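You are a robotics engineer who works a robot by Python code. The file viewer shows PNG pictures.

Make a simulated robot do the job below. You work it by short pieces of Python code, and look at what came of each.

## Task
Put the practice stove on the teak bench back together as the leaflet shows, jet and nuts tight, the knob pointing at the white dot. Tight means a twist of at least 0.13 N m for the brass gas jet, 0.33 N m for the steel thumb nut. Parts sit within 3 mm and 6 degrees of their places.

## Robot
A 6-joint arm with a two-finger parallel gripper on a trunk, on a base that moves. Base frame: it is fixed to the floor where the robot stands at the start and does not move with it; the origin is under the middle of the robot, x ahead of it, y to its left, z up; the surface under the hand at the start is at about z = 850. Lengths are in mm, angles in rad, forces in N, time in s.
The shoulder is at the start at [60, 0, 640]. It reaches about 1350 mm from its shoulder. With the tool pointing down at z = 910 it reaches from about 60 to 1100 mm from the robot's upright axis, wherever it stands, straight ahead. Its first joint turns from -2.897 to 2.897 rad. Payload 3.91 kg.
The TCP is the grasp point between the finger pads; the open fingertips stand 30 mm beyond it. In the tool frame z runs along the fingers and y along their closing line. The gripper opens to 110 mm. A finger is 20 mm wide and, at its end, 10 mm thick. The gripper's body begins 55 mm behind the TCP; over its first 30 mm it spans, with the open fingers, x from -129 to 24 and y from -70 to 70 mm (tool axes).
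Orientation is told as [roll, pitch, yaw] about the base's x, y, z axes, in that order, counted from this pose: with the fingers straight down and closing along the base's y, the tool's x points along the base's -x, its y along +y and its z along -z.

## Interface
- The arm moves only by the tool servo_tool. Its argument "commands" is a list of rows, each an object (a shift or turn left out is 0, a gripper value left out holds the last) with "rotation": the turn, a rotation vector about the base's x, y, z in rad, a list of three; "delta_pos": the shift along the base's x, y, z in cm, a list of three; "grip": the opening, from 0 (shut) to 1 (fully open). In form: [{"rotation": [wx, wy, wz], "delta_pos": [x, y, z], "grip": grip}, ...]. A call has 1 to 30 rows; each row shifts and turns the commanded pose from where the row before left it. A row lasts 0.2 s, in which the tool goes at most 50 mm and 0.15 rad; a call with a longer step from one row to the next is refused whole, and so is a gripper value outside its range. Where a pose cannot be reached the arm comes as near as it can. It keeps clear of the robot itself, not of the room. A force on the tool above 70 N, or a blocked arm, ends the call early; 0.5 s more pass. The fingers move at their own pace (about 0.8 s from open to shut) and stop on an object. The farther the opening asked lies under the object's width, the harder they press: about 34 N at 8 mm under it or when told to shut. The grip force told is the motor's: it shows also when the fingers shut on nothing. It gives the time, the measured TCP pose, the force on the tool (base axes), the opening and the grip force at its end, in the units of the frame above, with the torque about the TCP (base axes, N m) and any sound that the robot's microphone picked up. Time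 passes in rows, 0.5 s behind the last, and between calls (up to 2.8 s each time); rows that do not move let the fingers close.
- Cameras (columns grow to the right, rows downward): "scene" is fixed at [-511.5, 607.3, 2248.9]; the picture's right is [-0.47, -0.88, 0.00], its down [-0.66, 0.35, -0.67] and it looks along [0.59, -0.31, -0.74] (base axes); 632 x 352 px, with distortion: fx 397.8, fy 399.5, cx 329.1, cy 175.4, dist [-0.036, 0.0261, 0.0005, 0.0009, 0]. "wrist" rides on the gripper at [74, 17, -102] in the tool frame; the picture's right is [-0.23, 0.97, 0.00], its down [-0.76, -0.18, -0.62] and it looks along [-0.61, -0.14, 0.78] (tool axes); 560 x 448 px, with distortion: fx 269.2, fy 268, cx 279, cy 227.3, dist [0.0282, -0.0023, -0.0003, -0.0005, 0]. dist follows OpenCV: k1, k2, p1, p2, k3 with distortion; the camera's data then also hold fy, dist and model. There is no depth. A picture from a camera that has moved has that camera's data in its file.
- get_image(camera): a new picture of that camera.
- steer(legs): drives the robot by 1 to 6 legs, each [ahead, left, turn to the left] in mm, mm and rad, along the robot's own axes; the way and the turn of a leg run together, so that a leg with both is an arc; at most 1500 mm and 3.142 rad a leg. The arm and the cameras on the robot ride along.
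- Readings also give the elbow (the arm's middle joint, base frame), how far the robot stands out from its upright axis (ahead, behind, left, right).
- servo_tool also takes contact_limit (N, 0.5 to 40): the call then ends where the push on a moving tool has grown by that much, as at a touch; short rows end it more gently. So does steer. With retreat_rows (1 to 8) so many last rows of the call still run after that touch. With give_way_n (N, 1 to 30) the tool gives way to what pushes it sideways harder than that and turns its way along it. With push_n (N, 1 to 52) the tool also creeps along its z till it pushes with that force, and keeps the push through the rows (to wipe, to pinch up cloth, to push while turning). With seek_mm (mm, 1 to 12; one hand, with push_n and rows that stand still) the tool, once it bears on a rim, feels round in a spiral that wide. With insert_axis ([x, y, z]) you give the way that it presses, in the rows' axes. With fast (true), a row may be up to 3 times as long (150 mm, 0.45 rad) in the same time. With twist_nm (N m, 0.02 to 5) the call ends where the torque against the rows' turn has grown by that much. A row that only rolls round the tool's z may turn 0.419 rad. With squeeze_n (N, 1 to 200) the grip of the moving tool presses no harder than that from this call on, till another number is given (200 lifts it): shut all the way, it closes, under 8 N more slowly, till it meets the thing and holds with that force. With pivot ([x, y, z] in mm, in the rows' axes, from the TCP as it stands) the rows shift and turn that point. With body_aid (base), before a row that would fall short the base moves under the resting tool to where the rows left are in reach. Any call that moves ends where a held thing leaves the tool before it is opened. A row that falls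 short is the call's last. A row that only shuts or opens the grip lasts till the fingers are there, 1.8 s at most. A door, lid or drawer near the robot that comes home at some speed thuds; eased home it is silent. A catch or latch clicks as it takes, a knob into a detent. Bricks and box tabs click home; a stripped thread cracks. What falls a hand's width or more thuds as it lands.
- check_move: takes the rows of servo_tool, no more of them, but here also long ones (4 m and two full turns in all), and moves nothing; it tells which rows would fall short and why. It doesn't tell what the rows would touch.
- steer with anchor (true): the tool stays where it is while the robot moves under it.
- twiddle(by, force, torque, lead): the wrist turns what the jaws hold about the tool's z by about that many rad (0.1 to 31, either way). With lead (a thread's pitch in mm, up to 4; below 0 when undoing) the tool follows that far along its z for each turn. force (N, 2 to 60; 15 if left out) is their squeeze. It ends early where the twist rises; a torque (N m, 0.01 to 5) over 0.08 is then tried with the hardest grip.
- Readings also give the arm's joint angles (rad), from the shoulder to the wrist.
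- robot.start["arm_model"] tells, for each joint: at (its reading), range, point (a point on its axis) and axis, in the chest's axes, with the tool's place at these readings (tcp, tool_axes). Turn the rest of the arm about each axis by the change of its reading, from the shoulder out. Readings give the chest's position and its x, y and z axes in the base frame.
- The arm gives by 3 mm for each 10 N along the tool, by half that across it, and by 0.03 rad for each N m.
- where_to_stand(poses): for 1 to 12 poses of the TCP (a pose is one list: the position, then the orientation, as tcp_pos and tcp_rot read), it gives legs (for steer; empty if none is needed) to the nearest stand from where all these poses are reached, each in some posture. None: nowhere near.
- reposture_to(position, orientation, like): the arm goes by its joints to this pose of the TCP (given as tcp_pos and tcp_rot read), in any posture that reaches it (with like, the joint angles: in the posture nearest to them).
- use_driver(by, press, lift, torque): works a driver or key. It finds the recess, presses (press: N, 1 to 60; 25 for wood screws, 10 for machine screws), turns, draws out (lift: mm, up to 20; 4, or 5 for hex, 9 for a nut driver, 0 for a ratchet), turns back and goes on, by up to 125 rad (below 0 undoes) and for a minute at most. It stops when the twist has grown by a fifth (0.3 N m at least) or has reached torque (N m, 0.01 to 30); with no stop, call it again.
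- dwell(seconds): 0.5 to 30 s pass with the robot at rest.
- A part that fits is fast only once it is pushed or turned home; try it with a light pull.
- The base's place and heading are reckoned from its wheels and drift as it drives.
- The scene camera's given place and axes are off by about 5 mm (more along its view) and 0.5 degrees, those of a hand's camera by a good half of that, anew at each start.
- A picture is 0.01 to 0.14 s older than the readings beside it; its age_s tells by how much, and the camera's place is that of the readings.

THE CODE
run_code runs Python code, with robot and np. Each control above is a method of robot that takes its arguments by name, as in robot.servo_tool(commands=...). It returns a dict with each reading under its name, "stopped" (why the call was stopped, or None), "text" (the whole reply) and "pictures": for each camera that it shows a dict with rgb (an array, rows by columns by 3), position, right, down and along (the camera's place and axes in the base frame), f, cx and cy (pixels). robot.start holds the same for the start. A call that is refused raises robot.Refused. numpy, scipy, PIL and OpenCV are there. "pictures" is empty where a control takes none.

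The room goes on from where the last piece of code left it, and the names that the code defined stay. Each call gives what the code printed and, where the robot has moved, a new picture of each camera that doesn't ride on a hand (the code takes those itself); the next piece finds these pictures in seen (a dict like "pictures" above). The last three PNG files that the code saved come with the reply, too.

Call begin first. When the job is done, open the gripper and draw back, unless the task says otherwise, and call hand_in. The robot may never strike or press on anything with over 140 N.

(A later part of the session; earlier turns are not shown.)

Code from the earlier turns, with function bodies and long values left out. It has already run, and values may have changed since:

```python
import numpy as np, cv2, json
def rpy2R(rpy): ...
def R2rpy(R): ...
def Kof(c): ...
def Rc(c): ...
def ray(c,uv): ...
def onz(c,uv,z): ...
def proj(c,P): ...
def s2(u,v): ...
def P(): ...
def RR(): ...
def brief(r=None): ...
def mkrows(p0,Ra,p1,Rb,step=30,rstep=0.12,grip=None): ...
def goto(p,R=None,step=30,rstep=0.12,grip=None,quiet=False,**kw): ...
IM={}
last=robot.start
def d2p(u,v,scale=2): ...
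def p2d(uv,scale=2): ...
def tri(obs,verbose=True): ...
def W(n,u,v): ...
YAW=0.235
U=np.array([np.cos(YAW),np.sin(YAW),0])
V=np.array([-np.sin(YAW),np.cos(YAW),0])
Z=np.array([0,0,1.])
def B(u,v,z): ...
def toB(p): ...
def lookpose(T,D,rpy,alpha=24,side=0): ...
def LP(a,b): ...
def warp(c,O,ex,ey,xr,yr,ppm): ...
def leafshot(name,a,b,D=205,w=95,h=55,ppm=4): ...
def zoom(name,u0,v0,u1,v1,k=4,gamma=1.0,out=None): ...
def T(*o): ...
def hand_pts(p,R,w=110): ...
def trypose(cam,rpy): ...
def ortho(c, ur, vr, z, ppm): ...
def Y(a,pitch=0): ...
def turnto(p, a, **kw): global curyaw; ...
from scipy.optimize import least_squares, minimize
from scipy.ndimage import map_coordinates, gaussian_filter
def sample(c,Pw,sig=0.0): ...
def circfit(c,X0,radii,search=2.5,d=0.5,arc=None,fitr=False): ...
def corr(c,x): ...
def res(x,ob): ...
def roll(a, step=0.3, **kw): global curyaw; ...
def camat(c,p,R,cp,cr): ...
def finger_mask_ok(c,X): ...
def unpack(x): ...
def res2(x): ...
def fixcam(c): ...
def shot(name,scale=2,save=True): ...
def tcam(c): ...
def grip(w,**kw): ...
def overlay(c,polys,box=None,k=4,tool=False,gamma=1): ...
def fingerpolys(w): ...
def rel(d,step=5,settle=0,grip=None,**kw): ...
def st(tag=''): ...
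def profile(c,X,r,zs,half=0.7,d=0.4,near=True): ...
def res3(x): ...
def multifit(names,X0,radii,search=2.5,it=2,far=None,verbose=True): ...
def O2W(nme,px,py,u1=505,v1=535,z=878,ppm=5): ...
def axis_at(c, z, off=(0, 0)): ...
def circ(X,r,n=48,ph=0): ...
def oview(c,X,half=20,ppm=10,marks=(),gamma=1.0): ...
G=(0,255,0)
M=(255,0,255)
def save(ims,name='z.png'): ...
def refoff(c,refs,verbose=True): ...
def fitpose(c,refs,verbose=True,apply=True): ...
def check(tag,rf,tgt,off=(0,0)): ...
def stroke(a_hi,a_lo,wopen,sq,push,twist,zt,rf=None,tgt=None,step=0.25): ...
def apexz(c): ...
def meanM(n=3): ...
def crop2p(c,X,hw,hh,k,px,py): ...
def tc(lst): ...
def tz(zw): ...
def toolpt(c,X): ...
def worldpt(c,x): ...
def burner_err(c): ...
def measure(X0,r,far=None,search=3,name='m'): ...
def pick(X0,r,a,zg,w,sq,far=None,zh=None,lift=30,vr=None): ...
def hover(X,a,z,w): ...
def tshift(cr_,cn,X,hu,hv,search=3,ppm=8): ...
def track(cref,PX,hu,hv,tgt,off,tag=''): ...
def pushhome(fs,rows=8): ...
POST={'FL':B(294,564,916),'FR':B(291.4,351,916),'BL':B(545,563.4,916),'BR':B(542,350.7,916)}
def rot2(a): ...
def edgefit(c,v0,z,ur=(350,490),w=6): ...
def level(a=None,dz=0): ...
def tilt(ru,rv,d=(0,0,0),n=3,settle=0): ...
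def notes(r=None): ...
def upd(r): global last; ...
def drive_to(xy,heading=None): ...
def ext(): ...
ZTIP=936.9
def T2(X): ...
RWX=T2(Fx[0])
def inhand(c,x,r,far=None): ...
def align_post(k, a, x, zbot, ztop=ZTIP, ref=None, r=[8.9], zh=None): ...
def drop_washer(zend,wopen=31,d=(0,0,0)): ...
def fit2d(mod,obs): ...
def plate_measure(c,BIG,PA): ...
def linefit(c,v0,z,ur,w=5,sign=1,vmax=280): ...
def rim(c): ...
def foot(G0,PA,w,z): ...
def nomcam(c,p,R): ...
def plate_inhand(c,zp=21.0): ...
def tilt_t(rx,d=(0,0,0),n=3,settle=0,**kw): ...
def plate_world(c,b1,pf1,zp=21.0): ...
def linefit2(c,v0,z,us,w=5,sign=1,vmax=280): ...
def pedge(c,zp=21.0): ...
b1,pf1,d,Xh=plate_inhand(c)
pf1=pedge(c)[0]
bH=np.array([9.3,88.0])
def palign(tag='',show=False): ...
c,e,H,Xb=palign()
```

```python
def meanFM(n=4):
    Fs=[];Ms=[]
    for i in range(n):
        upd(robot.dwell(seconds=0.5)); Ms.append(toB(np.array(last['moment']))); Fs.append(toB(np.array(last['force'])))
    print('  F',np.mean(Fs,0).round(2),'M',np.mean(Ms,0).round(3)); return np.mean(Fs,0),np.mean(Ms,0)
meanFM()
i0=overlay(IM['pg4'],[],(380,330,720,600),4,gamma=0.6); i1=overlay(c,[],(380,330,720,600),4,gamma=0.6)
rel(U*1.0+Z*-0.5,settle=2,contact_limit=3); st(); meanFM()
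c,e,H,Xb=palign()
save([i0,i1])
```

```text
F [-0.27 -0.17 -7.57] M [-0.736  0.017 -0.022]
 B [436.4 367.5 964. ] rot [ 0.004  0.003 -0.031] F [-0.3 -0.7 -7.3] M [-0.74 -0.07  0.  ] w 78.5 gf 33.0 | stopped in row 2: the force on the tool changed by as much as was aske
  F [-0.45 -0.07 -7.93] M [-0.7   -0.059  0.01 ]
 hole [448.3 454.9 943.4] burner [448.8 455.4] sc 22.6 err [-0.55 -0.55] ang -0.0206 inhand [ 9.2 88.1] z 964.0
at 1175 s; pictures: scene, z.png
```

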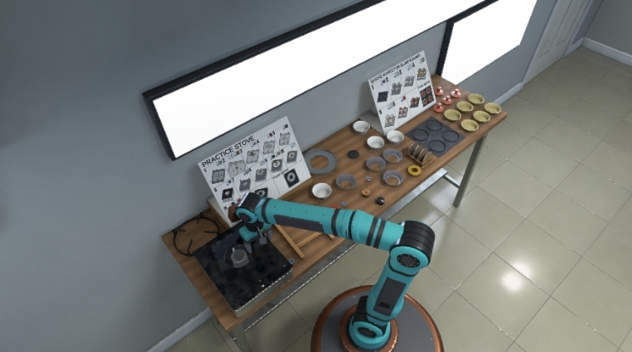

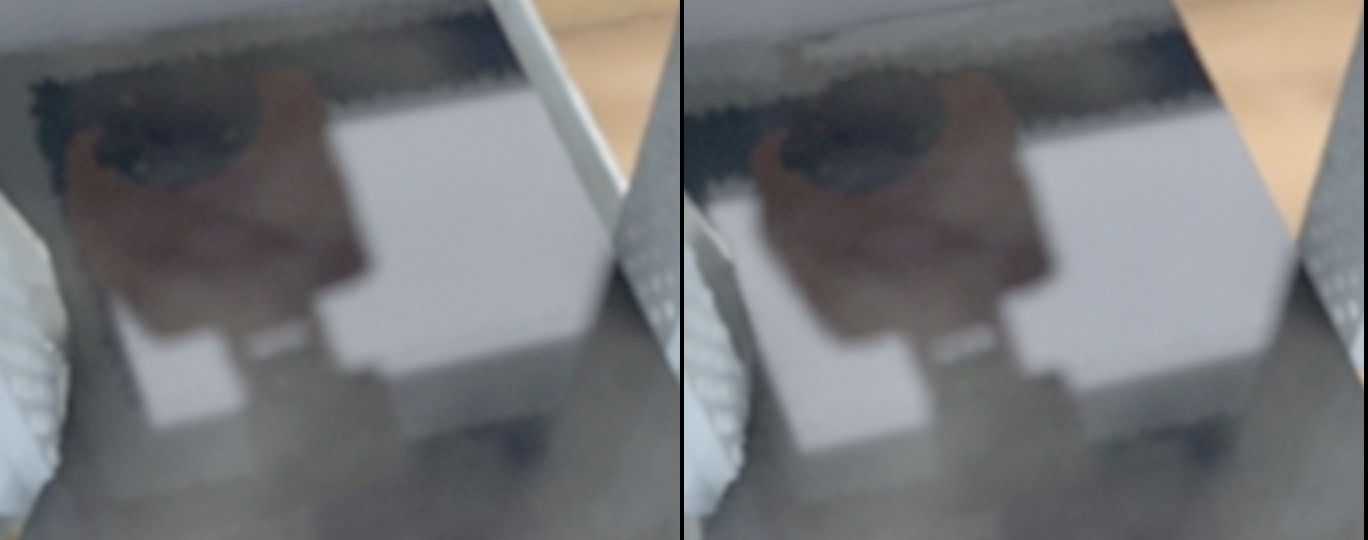

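```python
rel(U*0.8+V*0.5+Z*-0.7,settle=2); st()
c,e,H,Xb=palign()
rel(Z*-4,step=1,settle=2,contact_limit=3); st(); meanFM(3)
c,e,H,Xb=palign()
```

```text
B [436.2 368.4 962.5] rot [ 0.006  0.002 -0.027] F [-4.5  0.1 -7.3] M [-0.68 -0.    0.37] w 78.5 gf 32.3 | 
 hole [447.9 455.6 941.8] burner [448.4 456. ] sc 23.5 err [-0.48 -0.41] ang -0.0169 inhand [ 9.1 88.1] z 962.3
 B [435.8 367.  960.6] rot [ 0.004  0.002 -0.029] F [-2.5 -0.2 -9.1] M [-0.69  0.    0.19] w 78.5 gf 32.7 | stopped in row 4: the force on the tool changed by as much as was aske
  F [-1.94 -0.22 -8.37] M [-0.714 -0.021  0.073]
 hole [449.  455.2 941.1] burner [449.3 455.7] sc 22.7 err [-0.26 -0.5 ] ang -0.0189 inhand [ 8.9 88. ] z 961.7
at 1178 s; pictures: scene
```

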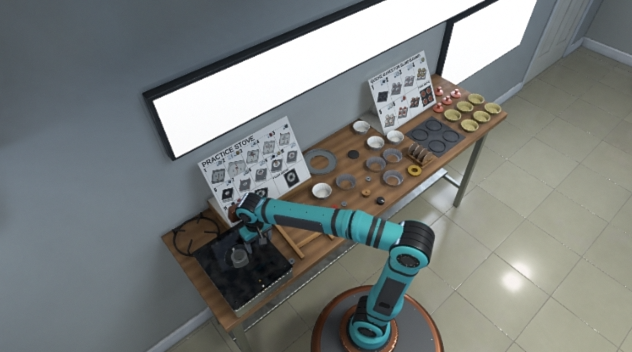

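```python
rel(U*-0.7+Z*2.5,settle=2); st(); c,e,H,Xb=palign()
for i in range(6):
    rel(U*-0.6,settle=2); F=toB(np.array(last['mean force'])) if last.get('mean force') is not None else toB(np.array(last['force']))
    c,e,H,Xb=palign('F %s M %s'%(F.round(1),toB(np.array(last['moment'])).round(2)))
    if F[0]>1.5: break
```

```text
B [435.8 367.8 964.1] rot [ 0.002 -0.001 -0.031] F [-0.8  0.5 -7.8] M [-0.69 -0.05  0.01] w 78.5 gf 32.3 | 
 hole [447.9 455.3 943.5] burner [448.2 455.9] sc 22.3 err [-0.22 -0.59] ang -0.0206 inhand [ 9.  87.9] z 964.2
F [ 0.2  0.1 -8.1] M [-0.7  -0.1   0.01] hole [447.1 455.5 944.1] burner [448.6 455.6] sc 23.0 err [-1.56 -0.08] ang -0.0208 inhand [ 8.9 87.8] z 964.9
F [ 0.2 -0.2 -7.8] M [-0.71 -0.1  -0.05] hole [447.  456.1 942.8] burner [448.6 455.9] sc 23.0 err [-1.57  0.17] ang -0.0202 inhand [ 8.9 87.9] z 963.6
F [-0.   0.  -7.9] M [-0.73 -0.03  0.05] hole [447.1 456.1 942.8] burner [448.6 455.9] sc 22.4 err [-1.53  0.16] ang -0.0203 inhand [ 8.9 87.9] z 963.6
F [ 0.1  0.3 -7.5] M [-0.7  -0.08  0.01] hole [446.8 456.  943.2] burner [448.6 456. ] sc 23.2 err [-1.82  0.01] ang -0.0205 inhand [ 8.9 87.9] z 964.0
F [ 0.1 -0.2 -7.6] M [-0.74  0.02  0.07] hole [446.3 455.6 942.5] burner [449.1 455. ] sc 23.2 err [-2.82  0.64] ang -0.0200 inhand [ 8.9 87.9] z 963.3
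F [ 0.2 -0.1 -7.5] M [-0.69 -0.07  0.01] hole [445.9 455.6 942.8] burner [449.1 455. ] sc 22.3 err [-3.17  0.58] ang -0.0203 inhand [ 8.9 87.9] z 963.6
at 1183 s; pictures: scene
```

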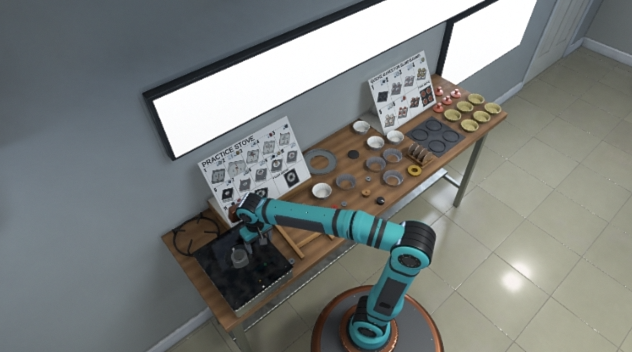

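```python
def Fm(): return toB(np.array(last['mean force'])) if last.get('mean force') is not None else toB(np.array(last['force']))
for i in range(6):
    rel(U*-0.7,settle=2); F=Fm()
    c,e,H,Xb=palign('F %s M %s'%(F.round(1),toB(np.array(last['moment'])).round(2)))
    if F[0]>1.2: break
```

```text
F [-0.2 -0.4 -6.4] M [-0.71 -0.1  -0.01] hole [444.3 456.1 943.8] burner [449.  455.4] sc 22.3 err [-4.69  0.67] ang -0.0210 inhand [ 9.  87.7] z 964.4
F [ 0.9  0.3 -5.8] M [-0.68 -0.15 -0.12] hole [444.4 455.8 943.8] burner [449.1 455.4] sc 23.2 err [-4.71  0.34] ang -0.0229 inhand [ 9.2 87.6] z 964.4
F [ 2.3 -0.  -5.6] M [-0.71 -0.21 -0.16] hole [444.6 455.1 944.4] burner [449.6 456.2] sc 21.4 err [-5.01 -1.05] ang -0.0281 inhand [ 8.7 88.1] z 965.1
at 1185 s; pictures: scene
```

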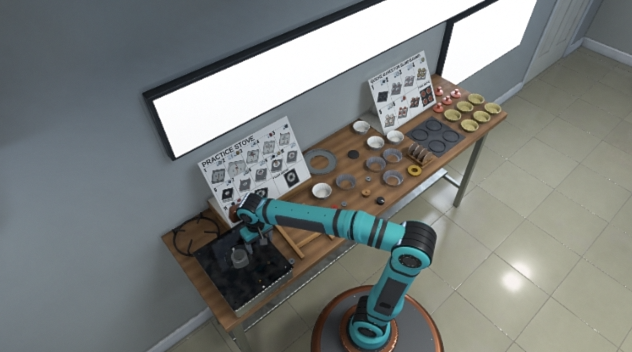

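```python
rel(U*3.0,settle=2); c,e,H,Xb=palign('F %s M %s'%(Fm().round(1),toB(np.array(last['moment'])).round(2)))
for s in(1,-1):
    for i in range(9):
        rel(V*0.8*s,settle=2); F=Fm()
        c,e,H,Xb=palign('F %s M %s'%(F.round(1),toB(np.array(last['moment'])).round(2)))
        if -s*F[1]>0.9: break
    print()
```

```text
F [-0.1 -0.2 -7.6] M [-0.72 -0.06  0.03] hole [445.2 454.7 942.8] burner [448.1 455.3] sc 23.6 err [-2.9  -0.53] ang -0.0209 inhand [ 8.9 87.9] z 963.6
F [ 0.9 -3.2 -7.9] M [-0.82 -0.12  0.05] hole [445.5 455.4 942.9] burner [448.4 455.7] sc 22.2 err [-2.9  -0.28] ang -0.0202 inhand [ 8.8 87.9] z 963.8

F [-0.3 -2.7 -7.8] M [-0.72 -0.08 -0.01] hole [445.6 455.4 942.7] burner [448.4 455.7] sc 22.8 err [-2.78 -0.3 ] ang -0.0202 inhand [ 8.8 87.9] z 963.4
F [ 0.  -0.5 -8. ] M [-0.7  -0.06 -0.01] hole [445.4 455.3 943.1] burner [448.4 455.8] sc 22.1 err [-2.98 -0.45] ang -0.0211 inhand [ 8.8 87.9] z 963.8
F [ 0.2  0.1 -7.8] M [-0.74 -0.08  0.04] hole [445.9 454.2 943.2] burner [448.6 455.9] sc 21.6 err [-2.7  -1.71] ang -0.0205 inhand [ 8.9 87.7] z 963.9
F [-0.1 -0.2 -7.7] M [-0.72 -0.09  0.  ] hole [446.4 452.9 944.3] burner [449.1 456. ] sc 22.3 err [-2.68 -3.08] ang -0.0210 inhand [ 8.8 87.9] z 964.9
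F [-0.1  0.2 -8.4] M [-0.68 -0.1   0.02] hole [444.8 451.9 943.1] burner [447.8 454.9] sc 22.1 err [-2.97 -2.94] ang -0.0210 inhand [ 8.8 87.9] z 963.8
F [ 0.   0.7 -7.7] M [-0.63  0.04 -0.12] hole [446.3 451.6 942.9] burner [448.9 455.1] sc 22.5 err [-2.54 -3.52] ang -0.0202 inhand [ 8.8 88. ] z 963.4
F [-0.1  0.6 -7.7] M [-0.58  0.03 -0.02] hole [445.5 451.  944.3] burner [448.5 456.6] sc 23.2 err [-3.   -5.68] ang -0.0232 inhand [ 8.8 87.9] z 964.9
F [-0.1  0.3 -7.1] M [-0.78  0.01 -0.06] hole [445.2 451.2 944.4] burner [448.7 456.8] sc 21.9 err [-3.48 -5.64] ang -0.0225 inhand [ 8.6 88.1] z 964.8
F [-0.   2.  -8.8] M [-0.65 -0.07 -0.31] hole [445.6 448.8 943.7] burner [448.1 454.8] sc 22.8 err [-2.54 -6.03] ang -0.0301 inhand [ 8.6 88. ] z 964.2
at 1193 s; pictures: scene
```

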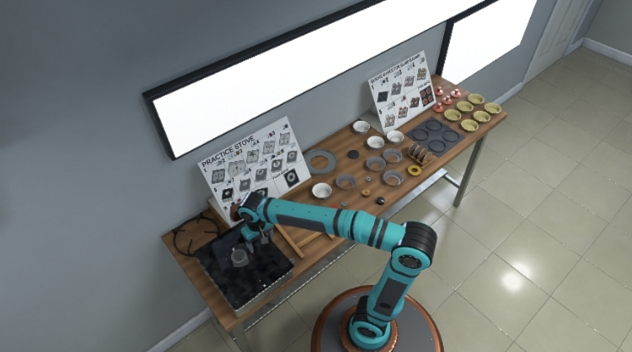

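```python
ET=B(-2.5,-2.0,0)
rel(V*3.5,step=1,settle=2); c,e,H,Xb=palign('F %s M %s'%(Fm().round(1),toB(np.array(last['moment'])).round(2)))
for i in range(3):
    dd=(ET-e)*0.6; dd=dd*min(1,1.0/max(1e-6,np.linalg.norm(dd)))
    rel(dd+Z*-1.5,settle=2); F=Fm(); c,e,H,Xb=palign('F %s M %s'%(F.round(1),toB(np.array(last['moment'])).round(2)))
    if F[2]>-5.5 or np.linalg.norm(F[:2])>3: break
```

```text
F [ 0.  -0.2 -8. ] M [-0.72 -0.08  0.01] hole [445.7 452.9 943.2] burner [448.6 455.7] sc 22.5 err [-2.9 -2.8] ang -0.0213 inhand [ 8.8 87.7] z 963.9
F [-0.3  0.3 -8. ] M [-0.71 -0.12  0.  ] hole [445.7 453.1 941.3] burner [448.2 455.1] sc 23.2 err [-2.51 -1.94] ang -0.0211 inhand [ 8.7 88.1] z 962.1
F [ 0.7  0.3 -8.1] M [-0.71 -0.13  0.04] hole [445.3 453.5 940.9] burner [448.5 456.3] sc 22.1 err [-3.19 -2.77] ang -0.0217 inhand [ 8.8 87.8] z 961.5
F [-0.3  0.2 -8.4] M [-0.72 -0.13 -0.01] hole [445.5 453.6 939.5] burner [448.  455.2] sc 23.4 err [-2.45 -1.59] ang -0.0205 inhand [ 8.7 87.7] z 960.2
at 1197 s; pictures: scene
```

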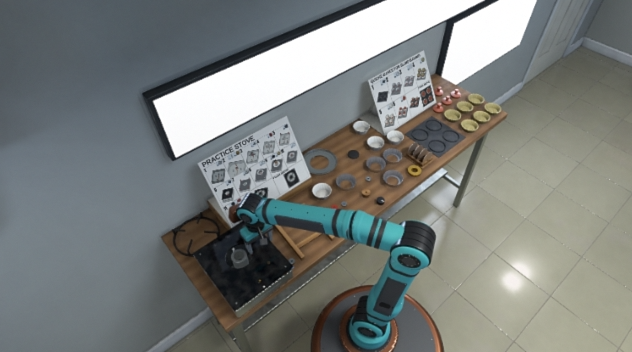

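```python
for i in range(9):
    rel(Z*-2.0,step=1,settle=2); F=Fm(); c,e,H,Xb=palign('F %s M %s'%(F.round(1),toB(np.array(last['moment'])).round(2)))
    if F[2]>-5.0 or np.linalg.norm(F[:2])>3: break
c=shot('pd1',2)
```

```text
F [ 0.1  0.2 -8.4] M [-0.74 -0.12  0.03] hole [446.3 453.4 936.4] burner [447.8 454.8] sc 22.3 err [-1.49 -1.41] ang -0.0211 inhand [ 8.7 87.7] z 957.2
F [ 0.2  0.3 -8.1] M [-0.7  -0.05 -0.01] hole [447.1 453.3 935. ] burner [449.3 455.2] sc 23.0 err [-2.17 -1.87] ang -0.0216 inhand [ 8.7 87.7] z 955.7
F [ 0.3  0.1 -7.8] M [-0.72 -0.08  0.02] hole [446.9 454.7 933.4] burner [449.3 456.6] sc 22.1 err [-2.4  -1.88] ang -0.0206 inhand [ 8.8 87.7] z 954.1
F [ 0.3 -0.2 -7.9] M [-0.72 -0.08  0.05] hole [445.9 453.4 931.9] burner [449.  455.6] sc 22.3 err [-3.03 -2.25] ang -0.0216 inhand [ 8.7 88. ] z 952.6
F [ 0.8 -0.6 -8.3] M [-0.65 -0.03  0.02] hole [445.8 453.3 929.1] burner [448.7 455.3] sc 23.2 err [-2.92 -1.97] ang -0.0208 inhand [ 8.8 88. ] z 949.7
F [-0.2  0.2 -4.1] M [-0.69 -0.03 -0.04] hole [445.8 453.7 928.6] burner [448.1 455.6] sc 23.1 err [-2.35 -1.96] ang -0.0218 inhand [ 8.7 88. ] z 948.8
at 1202 s; pictures: scene, pd1.png
```

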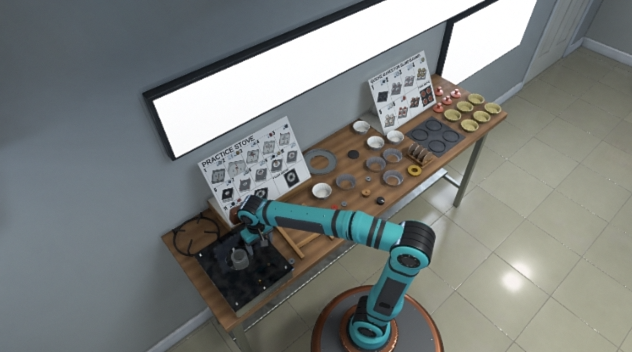

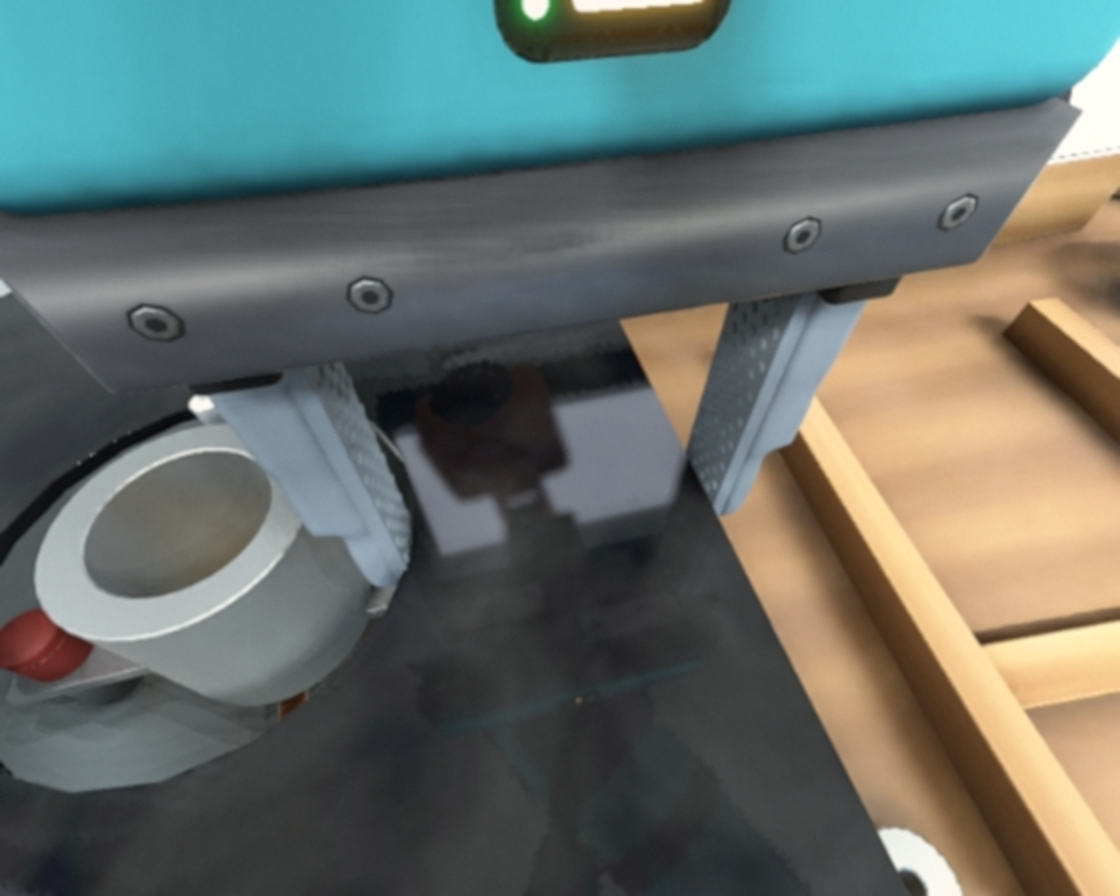

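```python
tilt_t(-0.012,(0,0,-1.3),n=3,settle=2); st()
grip(87); st('open')
rel(Z*14,step=3,settle=0,contact_limit=4); st('up')
if not last['stopped']:
    rel(Z*70,step=15); goto(B(400,420,1060),Y(0),grip=1.0,quiet=True); curyaw=0; rel([0,0,0]); c=shot('pd2',2)
```

```text
B [434.1 365.  949.5] rot [ 0.01   0.003 -0.03 ] F [ 1.8 -0.2 -0.6] M [-0.43 -0.02 -0.19] w 78.5 gf 32.9 | 
open B [433. 365. 949.] rot [ 0.008  0.004 -0.031] F [-0.4 -0.9  0.6] M [ 0.01 -0.01 -0.01] w 86.5 gf 0.1 | 
up B [434.3 365.7 960. ] rot [-0.003  0.006 -0.033] F [ 1.  -0.5 -0.5] M [ 0.01 -0.    0.01] w 86.5 gf 0.1 |
at 1209 s; pictures: scene, pd2.png
```

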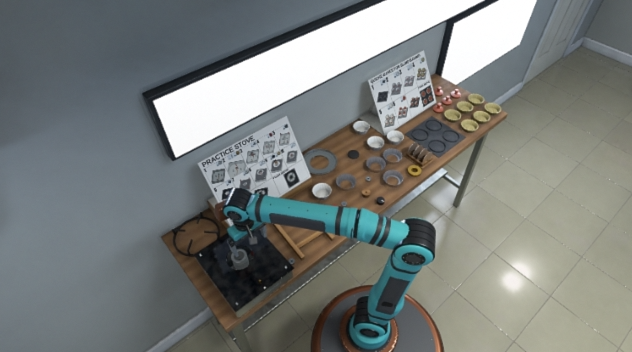

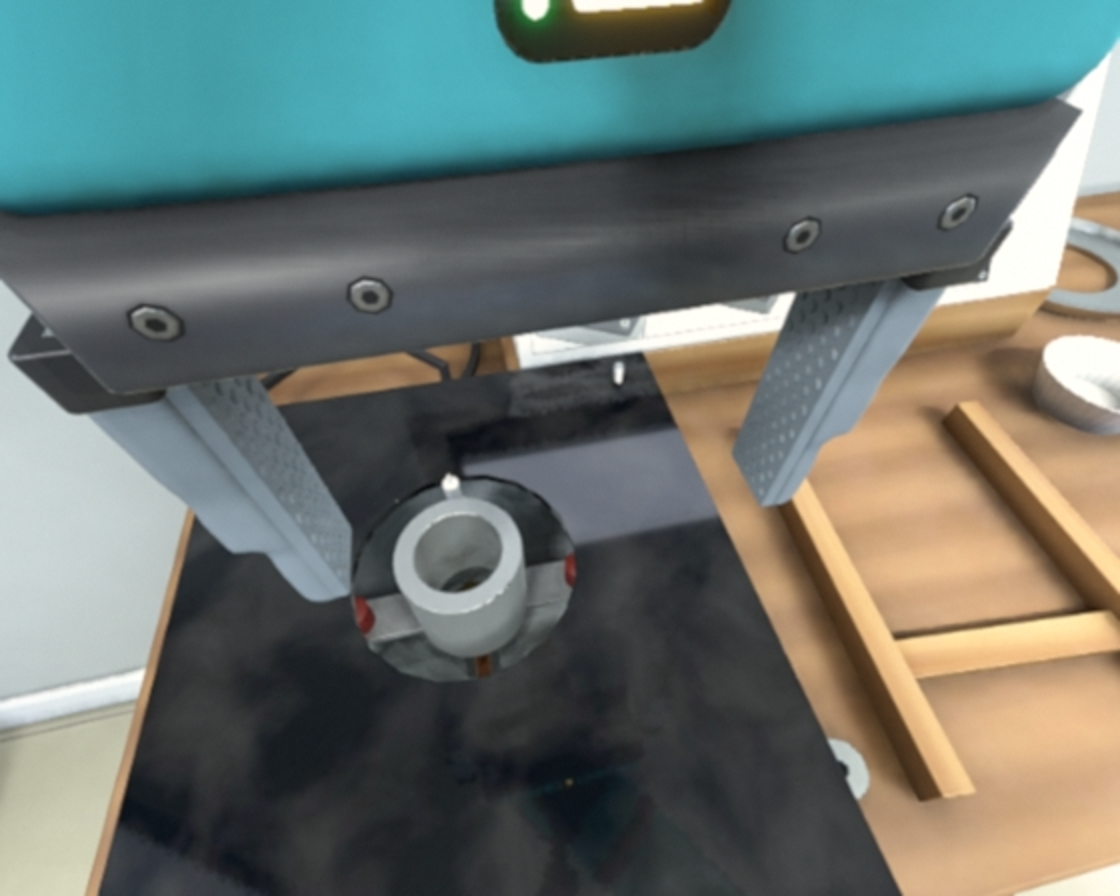

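```python
ims=[]
def look(X,a,z,name,w=110):
    turnto(X*[1,1,0]+Z*max(z,1010),a,grip=w/110); goto(X*[1,1,0]+Z*z,Y(a),step=20,quiet=True); rel([0,0,0]); return shot(name,save=False)
def crop(c,X,h=45,k=4,gamma=0.7,polys=[]):
    uv=p2d(proj(c,X)); x,y=int(uv[0]//2*2),int(uv[1]//2*2); return overlay(c,polys,(max(0,x-h),max(0,y-h),x+h,y+h),k*2,gamma=gamma)
for k,aa in[('FR',[0,np.pi/2]),('BR',[np.pi/2]),('BL',[-np.pi/2]),('FL',[-np.pi/2,0])]:
    for a in aa:
        if k in('BR','BL') and abs(a-curyaw)>0.1: turnto(B(400,toB(POST[k])[1],1030),a)
        c=look(POST[k],a,995,'%s%+d'%(k,round(a)))
        ims.append(crop(c,POST[k]+Z*12,h=70,k=2,polys=[POST[k]*[1,1,0]+Z*ZTIP,POST[k]*[1,1,0]+Z*925]))
save(ims)
```

```text
at 1234 s; pictures: scene, z.png
```

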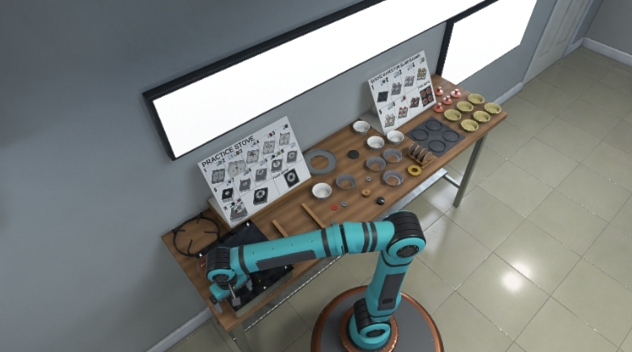

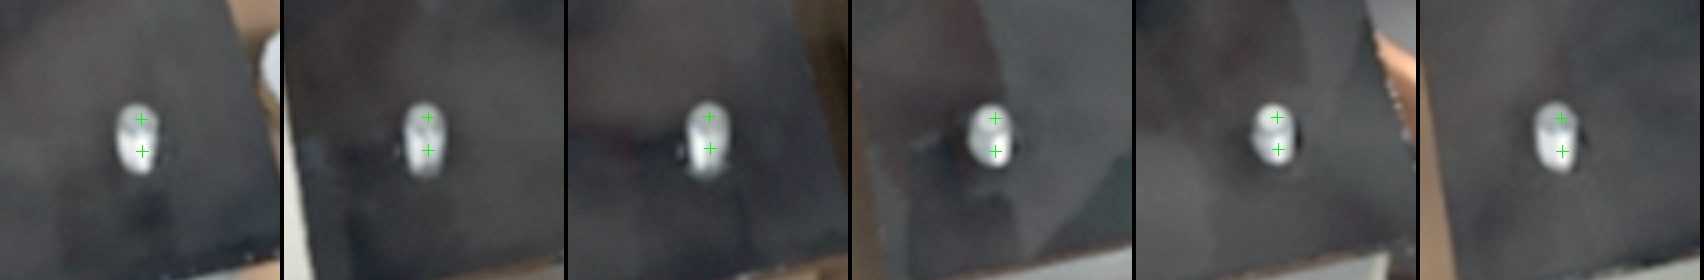

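```python
goto(P()*[1,1,0]+Z*1040,Y(0),quiet=True)
turnto(B(340,290,1040),np.pi/2); goto(B(340,285,1000),Y(np.pi/2),quiet=True); rel([0,0,0]); c=shot('n1',2)
N1,sc=circfit(c,B(336,298,862.2),[3.5,12.2],5); print(toB(N1),sc); i1=oview(c,N1,30,8,marks=[(circ(N1,12.2),M)])
turnto(B(365,30,1000),np.pi/2); rel([0,0,0]); c=shot('n2',2)
N2,sc=circfit(c,B(358,54,862.2),[3.5,12.2],6); print(toB(N2),sc); i2=oview(c,N2,30,8,marks=[(circ(N2,12.2),M)])
N3,sc=circfit(c,B(407,-53,862.2),[3.5,12.2],6); print(toB(N3),sc); i3=oview(c,N3,30,8,marks=[(circ(N3,12.2),M)])
save([i1,i2,i3])
```

```text
[335.23698556 297.45261362 862.2       ] 16.86209558747792
[356.63016795  50.68629312 862.2       ] 17.101193679155976
[403.43054033 -49.92161225 862.2       ] 20.076015576954283
at 1243 s; pictures: scene, n1.png, n2.png, z.png
```

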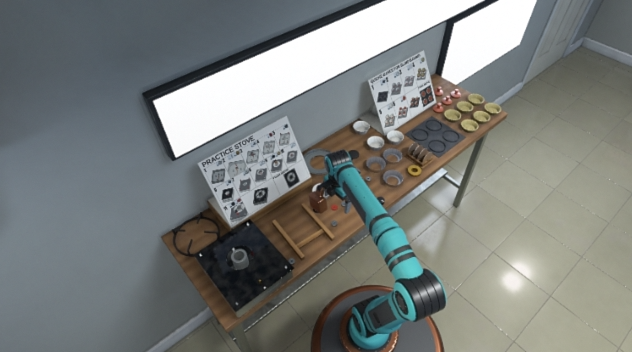

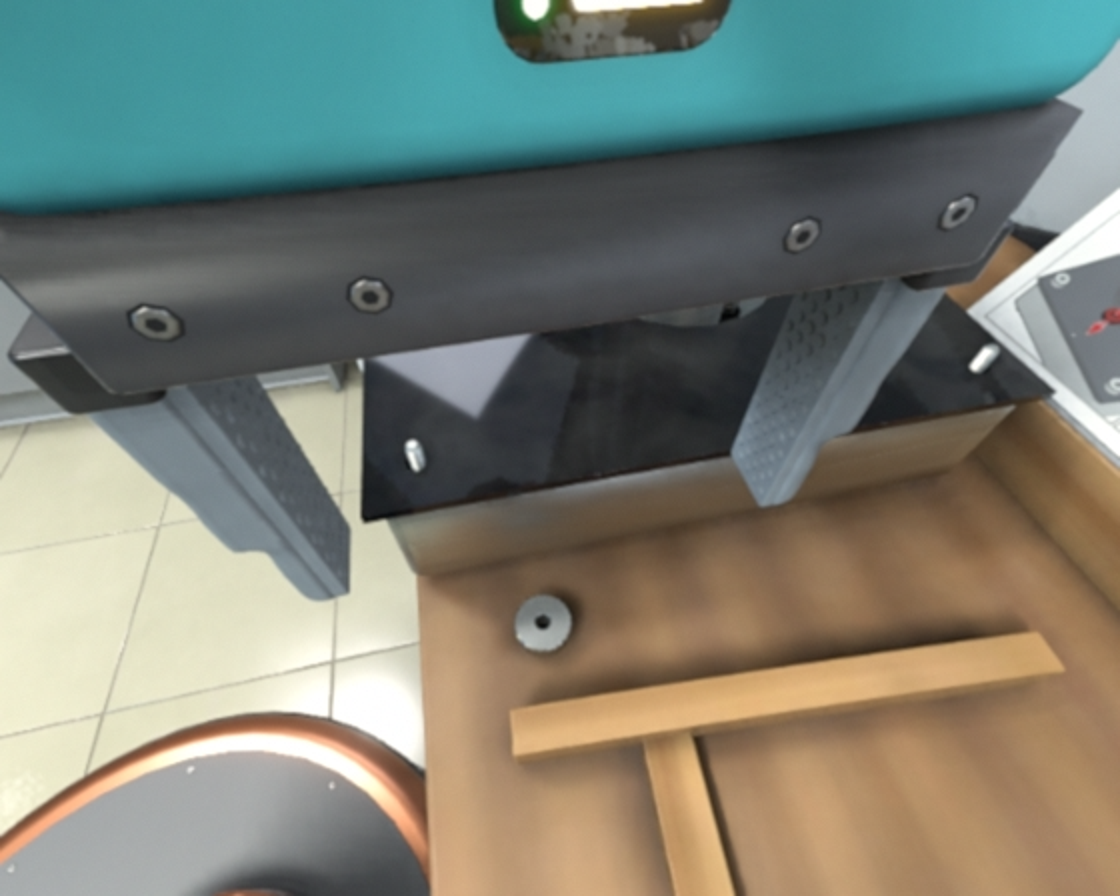

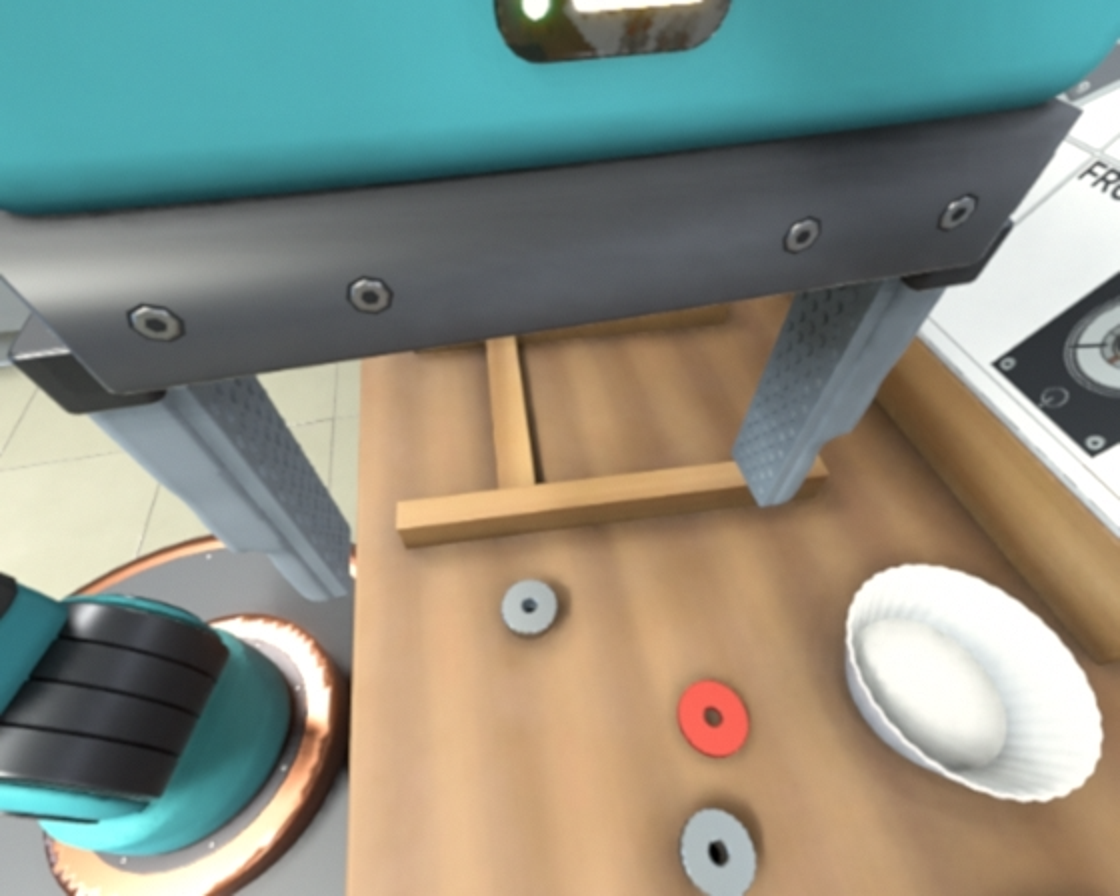

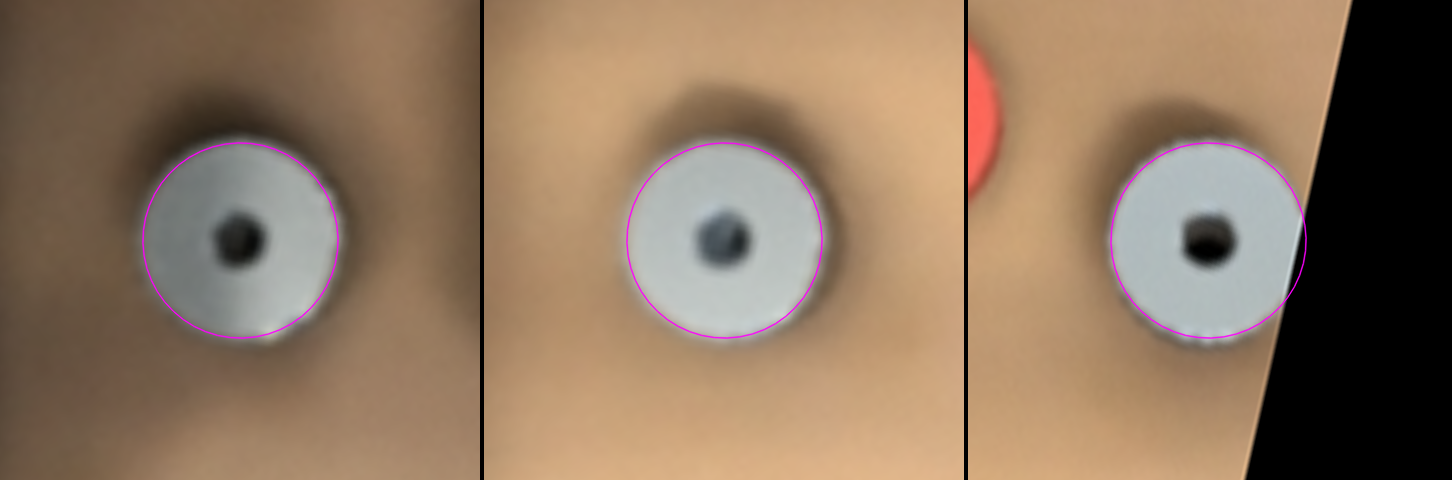

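```python
xn,z0=pick(N2,[3.3,12.4],np.pi/2,883.3,34,20,zh=910,vr=13)
```

```text
hover err [0.94 0.13] sc 15.8
low err [-0.3   0.52] sc 17.3
at B [357.   49.3 884.1] rot [ 0.006 -0.005  1.572] F [-0.3  0.3  0.2] M [ 0.01 -0.    0.  ] w 34.0 gf 0.1 | 
grip B [356.9  49.7 884. ] rot [0.007 0.    1.57 ] F [ 0.1 -0.3  0.3] M [0.   0.   0.02] w 24.2 gf 18.7 | 
in hand [ 0.44 -0.06 21.42] z 883.62
lift B [355.3  51.1 913.9] rot [0.007 0.    1.57 ] F [-0.3 -0.1 -0.5] M [-0.01 -0.05 -0.02] w 23.7 gf 18.5 | 
in hand [ 0.35  0.1  21.43] sc 15.8
at 1251 s; pictures: scene, z.png
```

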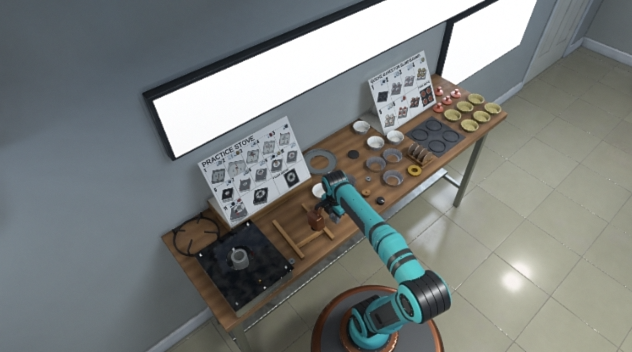

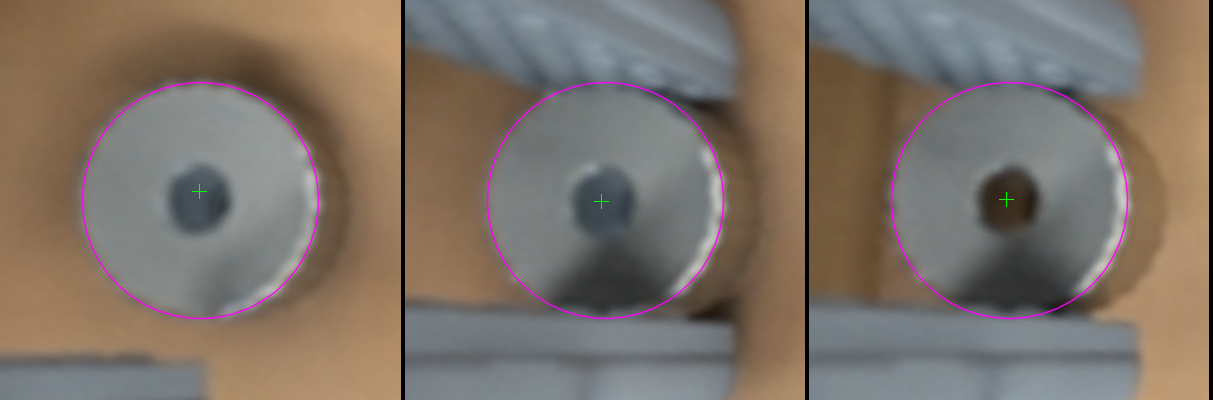

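```python
N3b=multifit(['pl1','pl2','pl3','pg2','n2'],N3,[3.3],4,it=3)
N3c=multifit(['pl1','pl2','pl3','pg2','n2'],N3b,[12.4],2,it=2,far=1.5)
RWb=multifit(['pl1','pg1','n2','A5'],RWX,[3.7,14],4,it=3)
c=shot('nh',save=False)
ims=[]
for h in(9,10,12):
    zt=33.4-h; s=(102+zt)/123.4; x0=74-(74-0.35)*s; r_=12.4*s
    ims.append(overlay(c,[circ([x0,0,zt],r_),circ([x0,0,33.4],r_)],(470,410,640,580),6,tool=True,gamma=0.8))
save(ims)
```

```text
[403.31 -49.93 861.51] r [2.99 3.24 3.24 3.24 3.29] [[0.1, 1.2], [0.1, -0.7], [0.1, -0.5], [-0.5, 0.0], [0.3, -0.0]]
[403.43 -49.73 861.94] r [12.08 12.33 12.05 12.31 11.9 ] [[0.1, 1.2], [-0.1, -0.6], [0.1, -0.8], [-0.7, 0.2], [0.7, 0.0]]
[421.41  -9.05 853.84] r [3.44 3.52 3.57 3.53] [[-0.3, 1.2], [0.6, -1.2], [-0.1, 0.1], [-0.1, -0.2]]
at 1251 s; pictures: z.png
```

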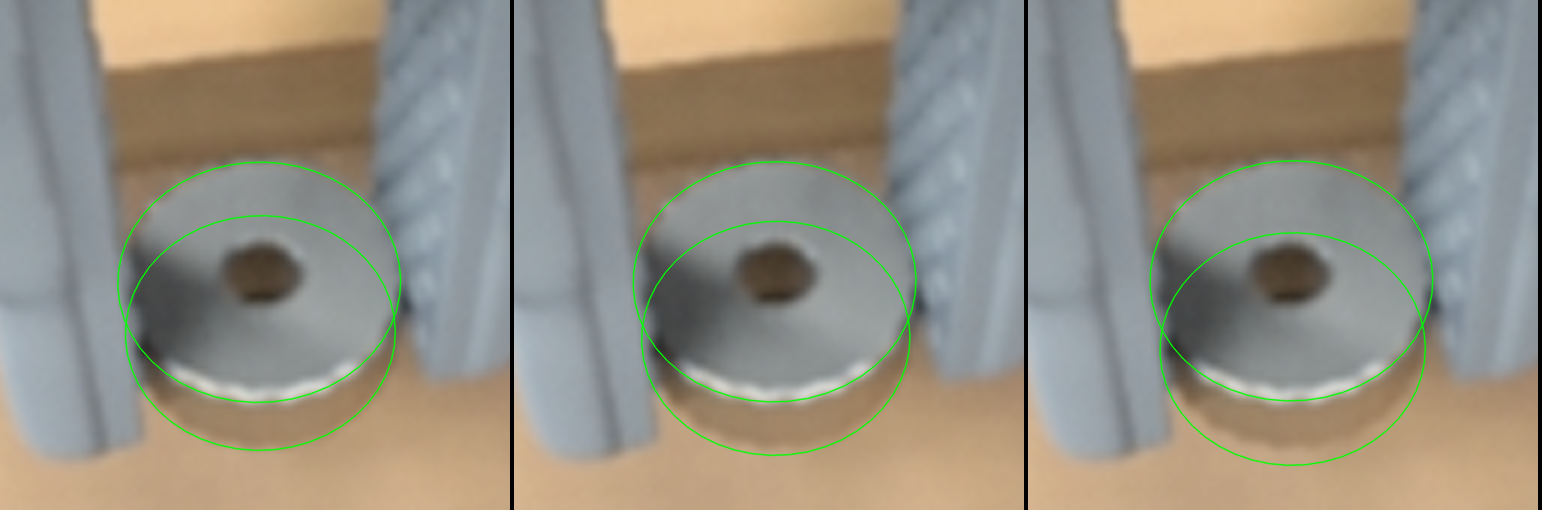

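```python
ZPL=925.0
def corner(k):
    su=1 if k[0]=='B' else -1; sv=1 if k[1]=='L' else -1
    return POST[k]*[1,1,0]+B(su*19,sv*19,0)+Z*922.5
def studfit(c,X0,search=2.5):
    # bright stud on the dark plate: contrast of a capsule silhouette (far half of the tip, both flanks)
    v=X0-c['position']; a0=np.arctan2(v[1],v[0]); th=np.linspace(a0-np.pi/2,a0+np.pi/2,15); e=np.stack([np.cos(th),np.sin(th),0*th],-1)
    dirs=np.vstack([e,np.repeat(e[:1],6,0),np.repeat(e[-1:],6,0)]); dz=np.r_[np.zeros(15)-0.4,-np.linspace(1.5,8,6),-np.linspace(1.5,8,6)]
    def s(x):
        X=X0+np.array([x[0],x[1],0])+Z*dz[:,None]; r=x[2]
        g=sample(c,X+dirs*(r-0.6)).mean(-1)-sample(c,X+dirs*(r+0.6)).mean(-1); return -np.mean(np.sign(g)*np.sqrt(np.abs(g)))
    gs=np.arange(-search,search+.01,0.5); best=min((s((a,b,2.9)),a,b) for a in gs for b in gs); x0=np.array([best[1],best[2],2.9])
    o=minimize(s,x0,method='Nelder-Mead',options=dict(xatol=.02,fatol=.001,initial_simplex=np.vstack([x0,x0+0.3*np.eye(3)])))
    return X0+np.array([o.x[0],o.x[1],0]),-o.fun,o.x[2]
for n in['FR+0','FR+2','BR+2','BL-2','FL-2','FL+0']:
    k=n[:2]; X,sc,r=studfit(IM[n],POST[k]*[1,1,0]+Z*ZTIP); print(n,toB(X-POST[k])[:2].round(2),'sc %.1f r %.2f'%(sc,r))
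def align_nut(k,a,x,zbot):
    T0=POST[k]*[1,1,0]+Z*ZTIP; zh=ZTIP+zbot+48
    if P()[2]<1030: goto(P()*[1,1,0]+Z*1030,Y(curyaw),quiet=True)
    if abs(a-curyaw)>0.1 or k[0]=='B': turnto(B(400,toB(T0)[1],1035),a)
    turnto(T0*[1,1,0]+Z*1035,a); goto(T0*[1,1,0]+Z*zh,Y(a),step=15,quiet=True); rel([0,0,0])
    cref=shot('ref'+k,save=False); X,sc,r=studfit(cref,T0); e=axis_at(cref,ZTIP,x[:2])-X; print(' hover off',toB(X-T0)[:2].round(2),'sc %.1f r %.2f'%(sc,r),'err',toB(e)[:2].round(2))
    PX=corner(k); ims=[oview(cref,X,35,6,marks=[(circ(X,3),M),(axis_at(cref,X[2],x[:2]),G)],gamma=0.7)]
    rel(-e+Z*(ZTIP+zbot+11-cref['p'][2]),step=4,settle=1); c,e=track(cref,PX,8,8,X,x[:2])
    rel(-e*0.7+Z*(ZTIP+zbot+4-c['p'][2]),step=3,settle=1); c,e=track(cref,PX,8,8,X,x[:2])
    if np.linalg.norm(e)>0.7: rel(-e*0.7+Z*-1.5,settle=1); c,e=track(cref,PX,8,8,X,x[:2])
    ims+=[oview(cref,PX,20,10,gamma=0.7),oview(c,PX,20,10,gamma=0.7)]; return c,e,ims,cref,X
zb=z0-850.2; xn=np.array([0.1,0.05,21.9])
c,e,ims,cref,XS=align_nut('FR',np.pi/2,xn,zb); st(); save(ims)
```

```text
FR+0 [-0.49  0.87] sc 9.2 r 3.13
FR+2 [-0.76 -0.62] sc 9.0 r 2.98
BR+2 [-0.31 -0.89] sc 9.2 r 3.05
BL-2 [1.11 1.06] sc 9.4 r 3.18
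FL-2 [0.63 0.31] sc 9.6 r 2.65
FL+0 [-0.23  1.05] sc 9.1 r 2.97
 hover off [ 0.04 -0.64] sc 9.1 r 3.06 err [0.5  0.14]
    err [0.84 0.59] match 0.91 z 981.8
    err [-0.28 -0.51] match 0.89 z 974.7
 B [295.8 348.1 974.2] rot [ 0.007 -0.005  1.572] F [ 0.6 -0.5 -0.3] M [0.01 0.03 0.01] w 23.7 gf 18.8 |
at 1259 s; pictures: scene, z.png
```

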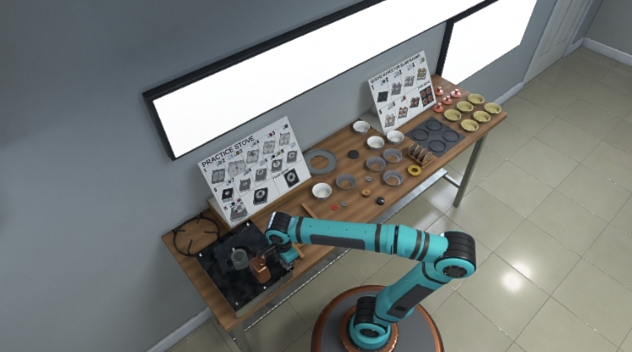

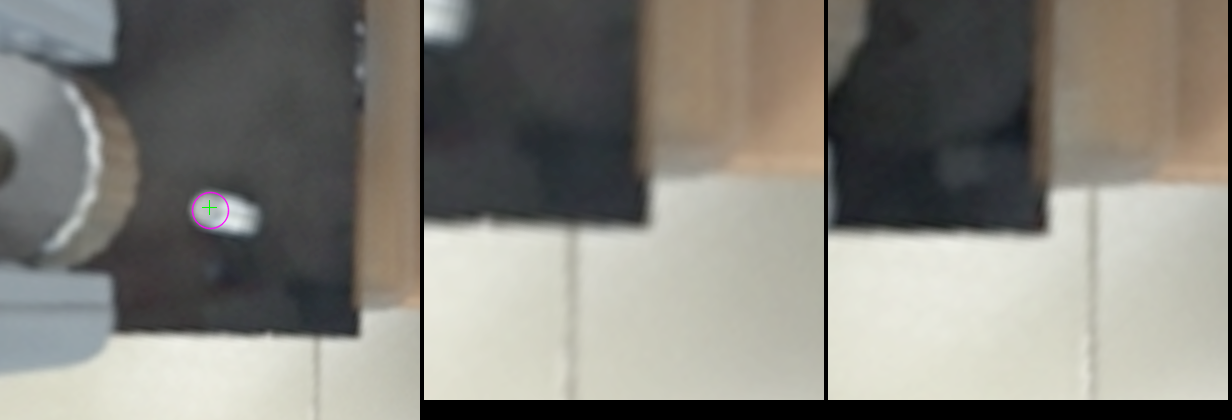

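```python
rel(-e*0.5+Z*-9,step=1,contact_limit=2.5); st('touch'); c,e=track(cref,corner('FR'),8,8,XS,xn[:2])
pushhome((4,),rows=8); c,e=track(cref,corner('FR'),8,8,XS,xn[:2])
print(last["joints allow a turn about the tool's z of"])
save([overlay(c,[],(430,390,690,620),5,gamma=0.8)])
```

```text
touch B [297.5 348.6 970.4] rot [ 0.007 -0.008  1.571] F [-0.3  1.3 -0.1] M [ 0.09 -0.   -0.03] w 23.7 gf 19.5 | stopped in row 6: the force on the tool changed by as much as was aske
    err [-0.07 -0.4 ] match 0.91 z 970.8
push 4 B [296.4 348.2 967.2] rot [ 0.005 -0.006  1.57 ] F [0.7 2.1 0.3] M [ 0.01 -0.02 -0.01] w 23.7 gf 18.4 | 
    err [-0.26  0.11] match 0.93 z 967.4
[3.84, -1.92]
at 1263 s; pictures: scene, z.png
```

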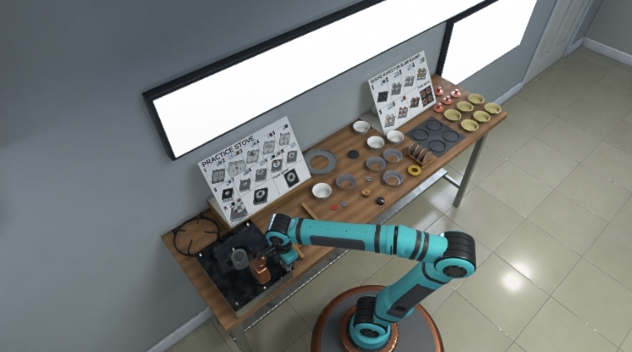

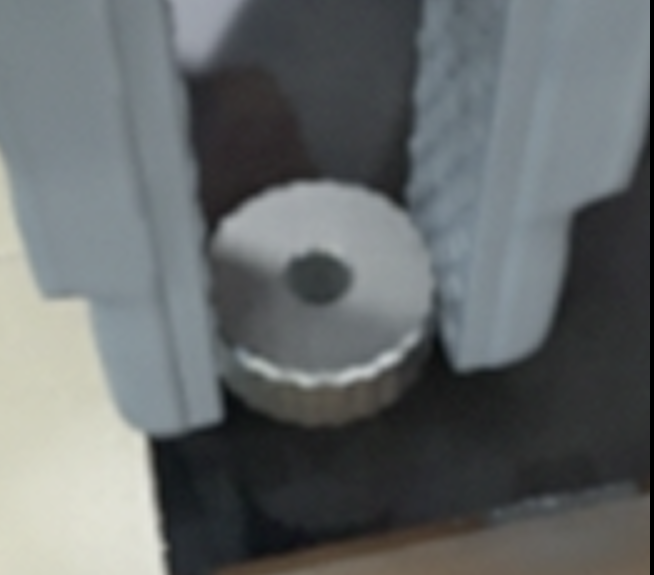

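```python
rel(V*0.6,settle=1); pushhome((4,),rows=10); c,e=track(cref,corner('FR'),8,8,XS,xn[:2])
z1=c['p'][2]
y0=curyaw; roll(-1.7,step=0.2,push_n=3,twist_nm=0.2); st('turned %.2f'%(curyaw-y0))
if not last['stopped']:
    y0=curyaw; roll(-1.7,step=0.2,push_n=3,twist_nm=0.2); st('turned %.2f'%(curyaw-y0))
c=shot('m',save=False); print(c['p'][2]-z1)
save([overlay(c,[],(430,390,690,620),5,gamma=0.8)])
```

```text
push 4 B [296.3 349.6 963.8] rot [ 0.005 -0.006  1.572] F [2.7 0.8 3. ] M [ 0.06 -0.05 -0.01] w 23.7 gf 19.0 | 
    err [0.22 0.46] match 0.94 z 963.6
turned -1.70 B [294.9 349.9 962.6] rot [ 0.008 -0.004 -0.132] F [-1.   3.7  3.2] M [ 0.02 -0.    0.  ] w 23.7 gf 18.8 | 
turned -1.70 B [295.8 349.4 962.4] rot [ 0.008 -0.002 -1.828] F [1.4 5.2 2.7] M [ 0.1  -0.13  0.  ] w 23.7 gf 18.6 | 
-0.5856304745828993
at 1270 s; pictures: scene, z.png
```

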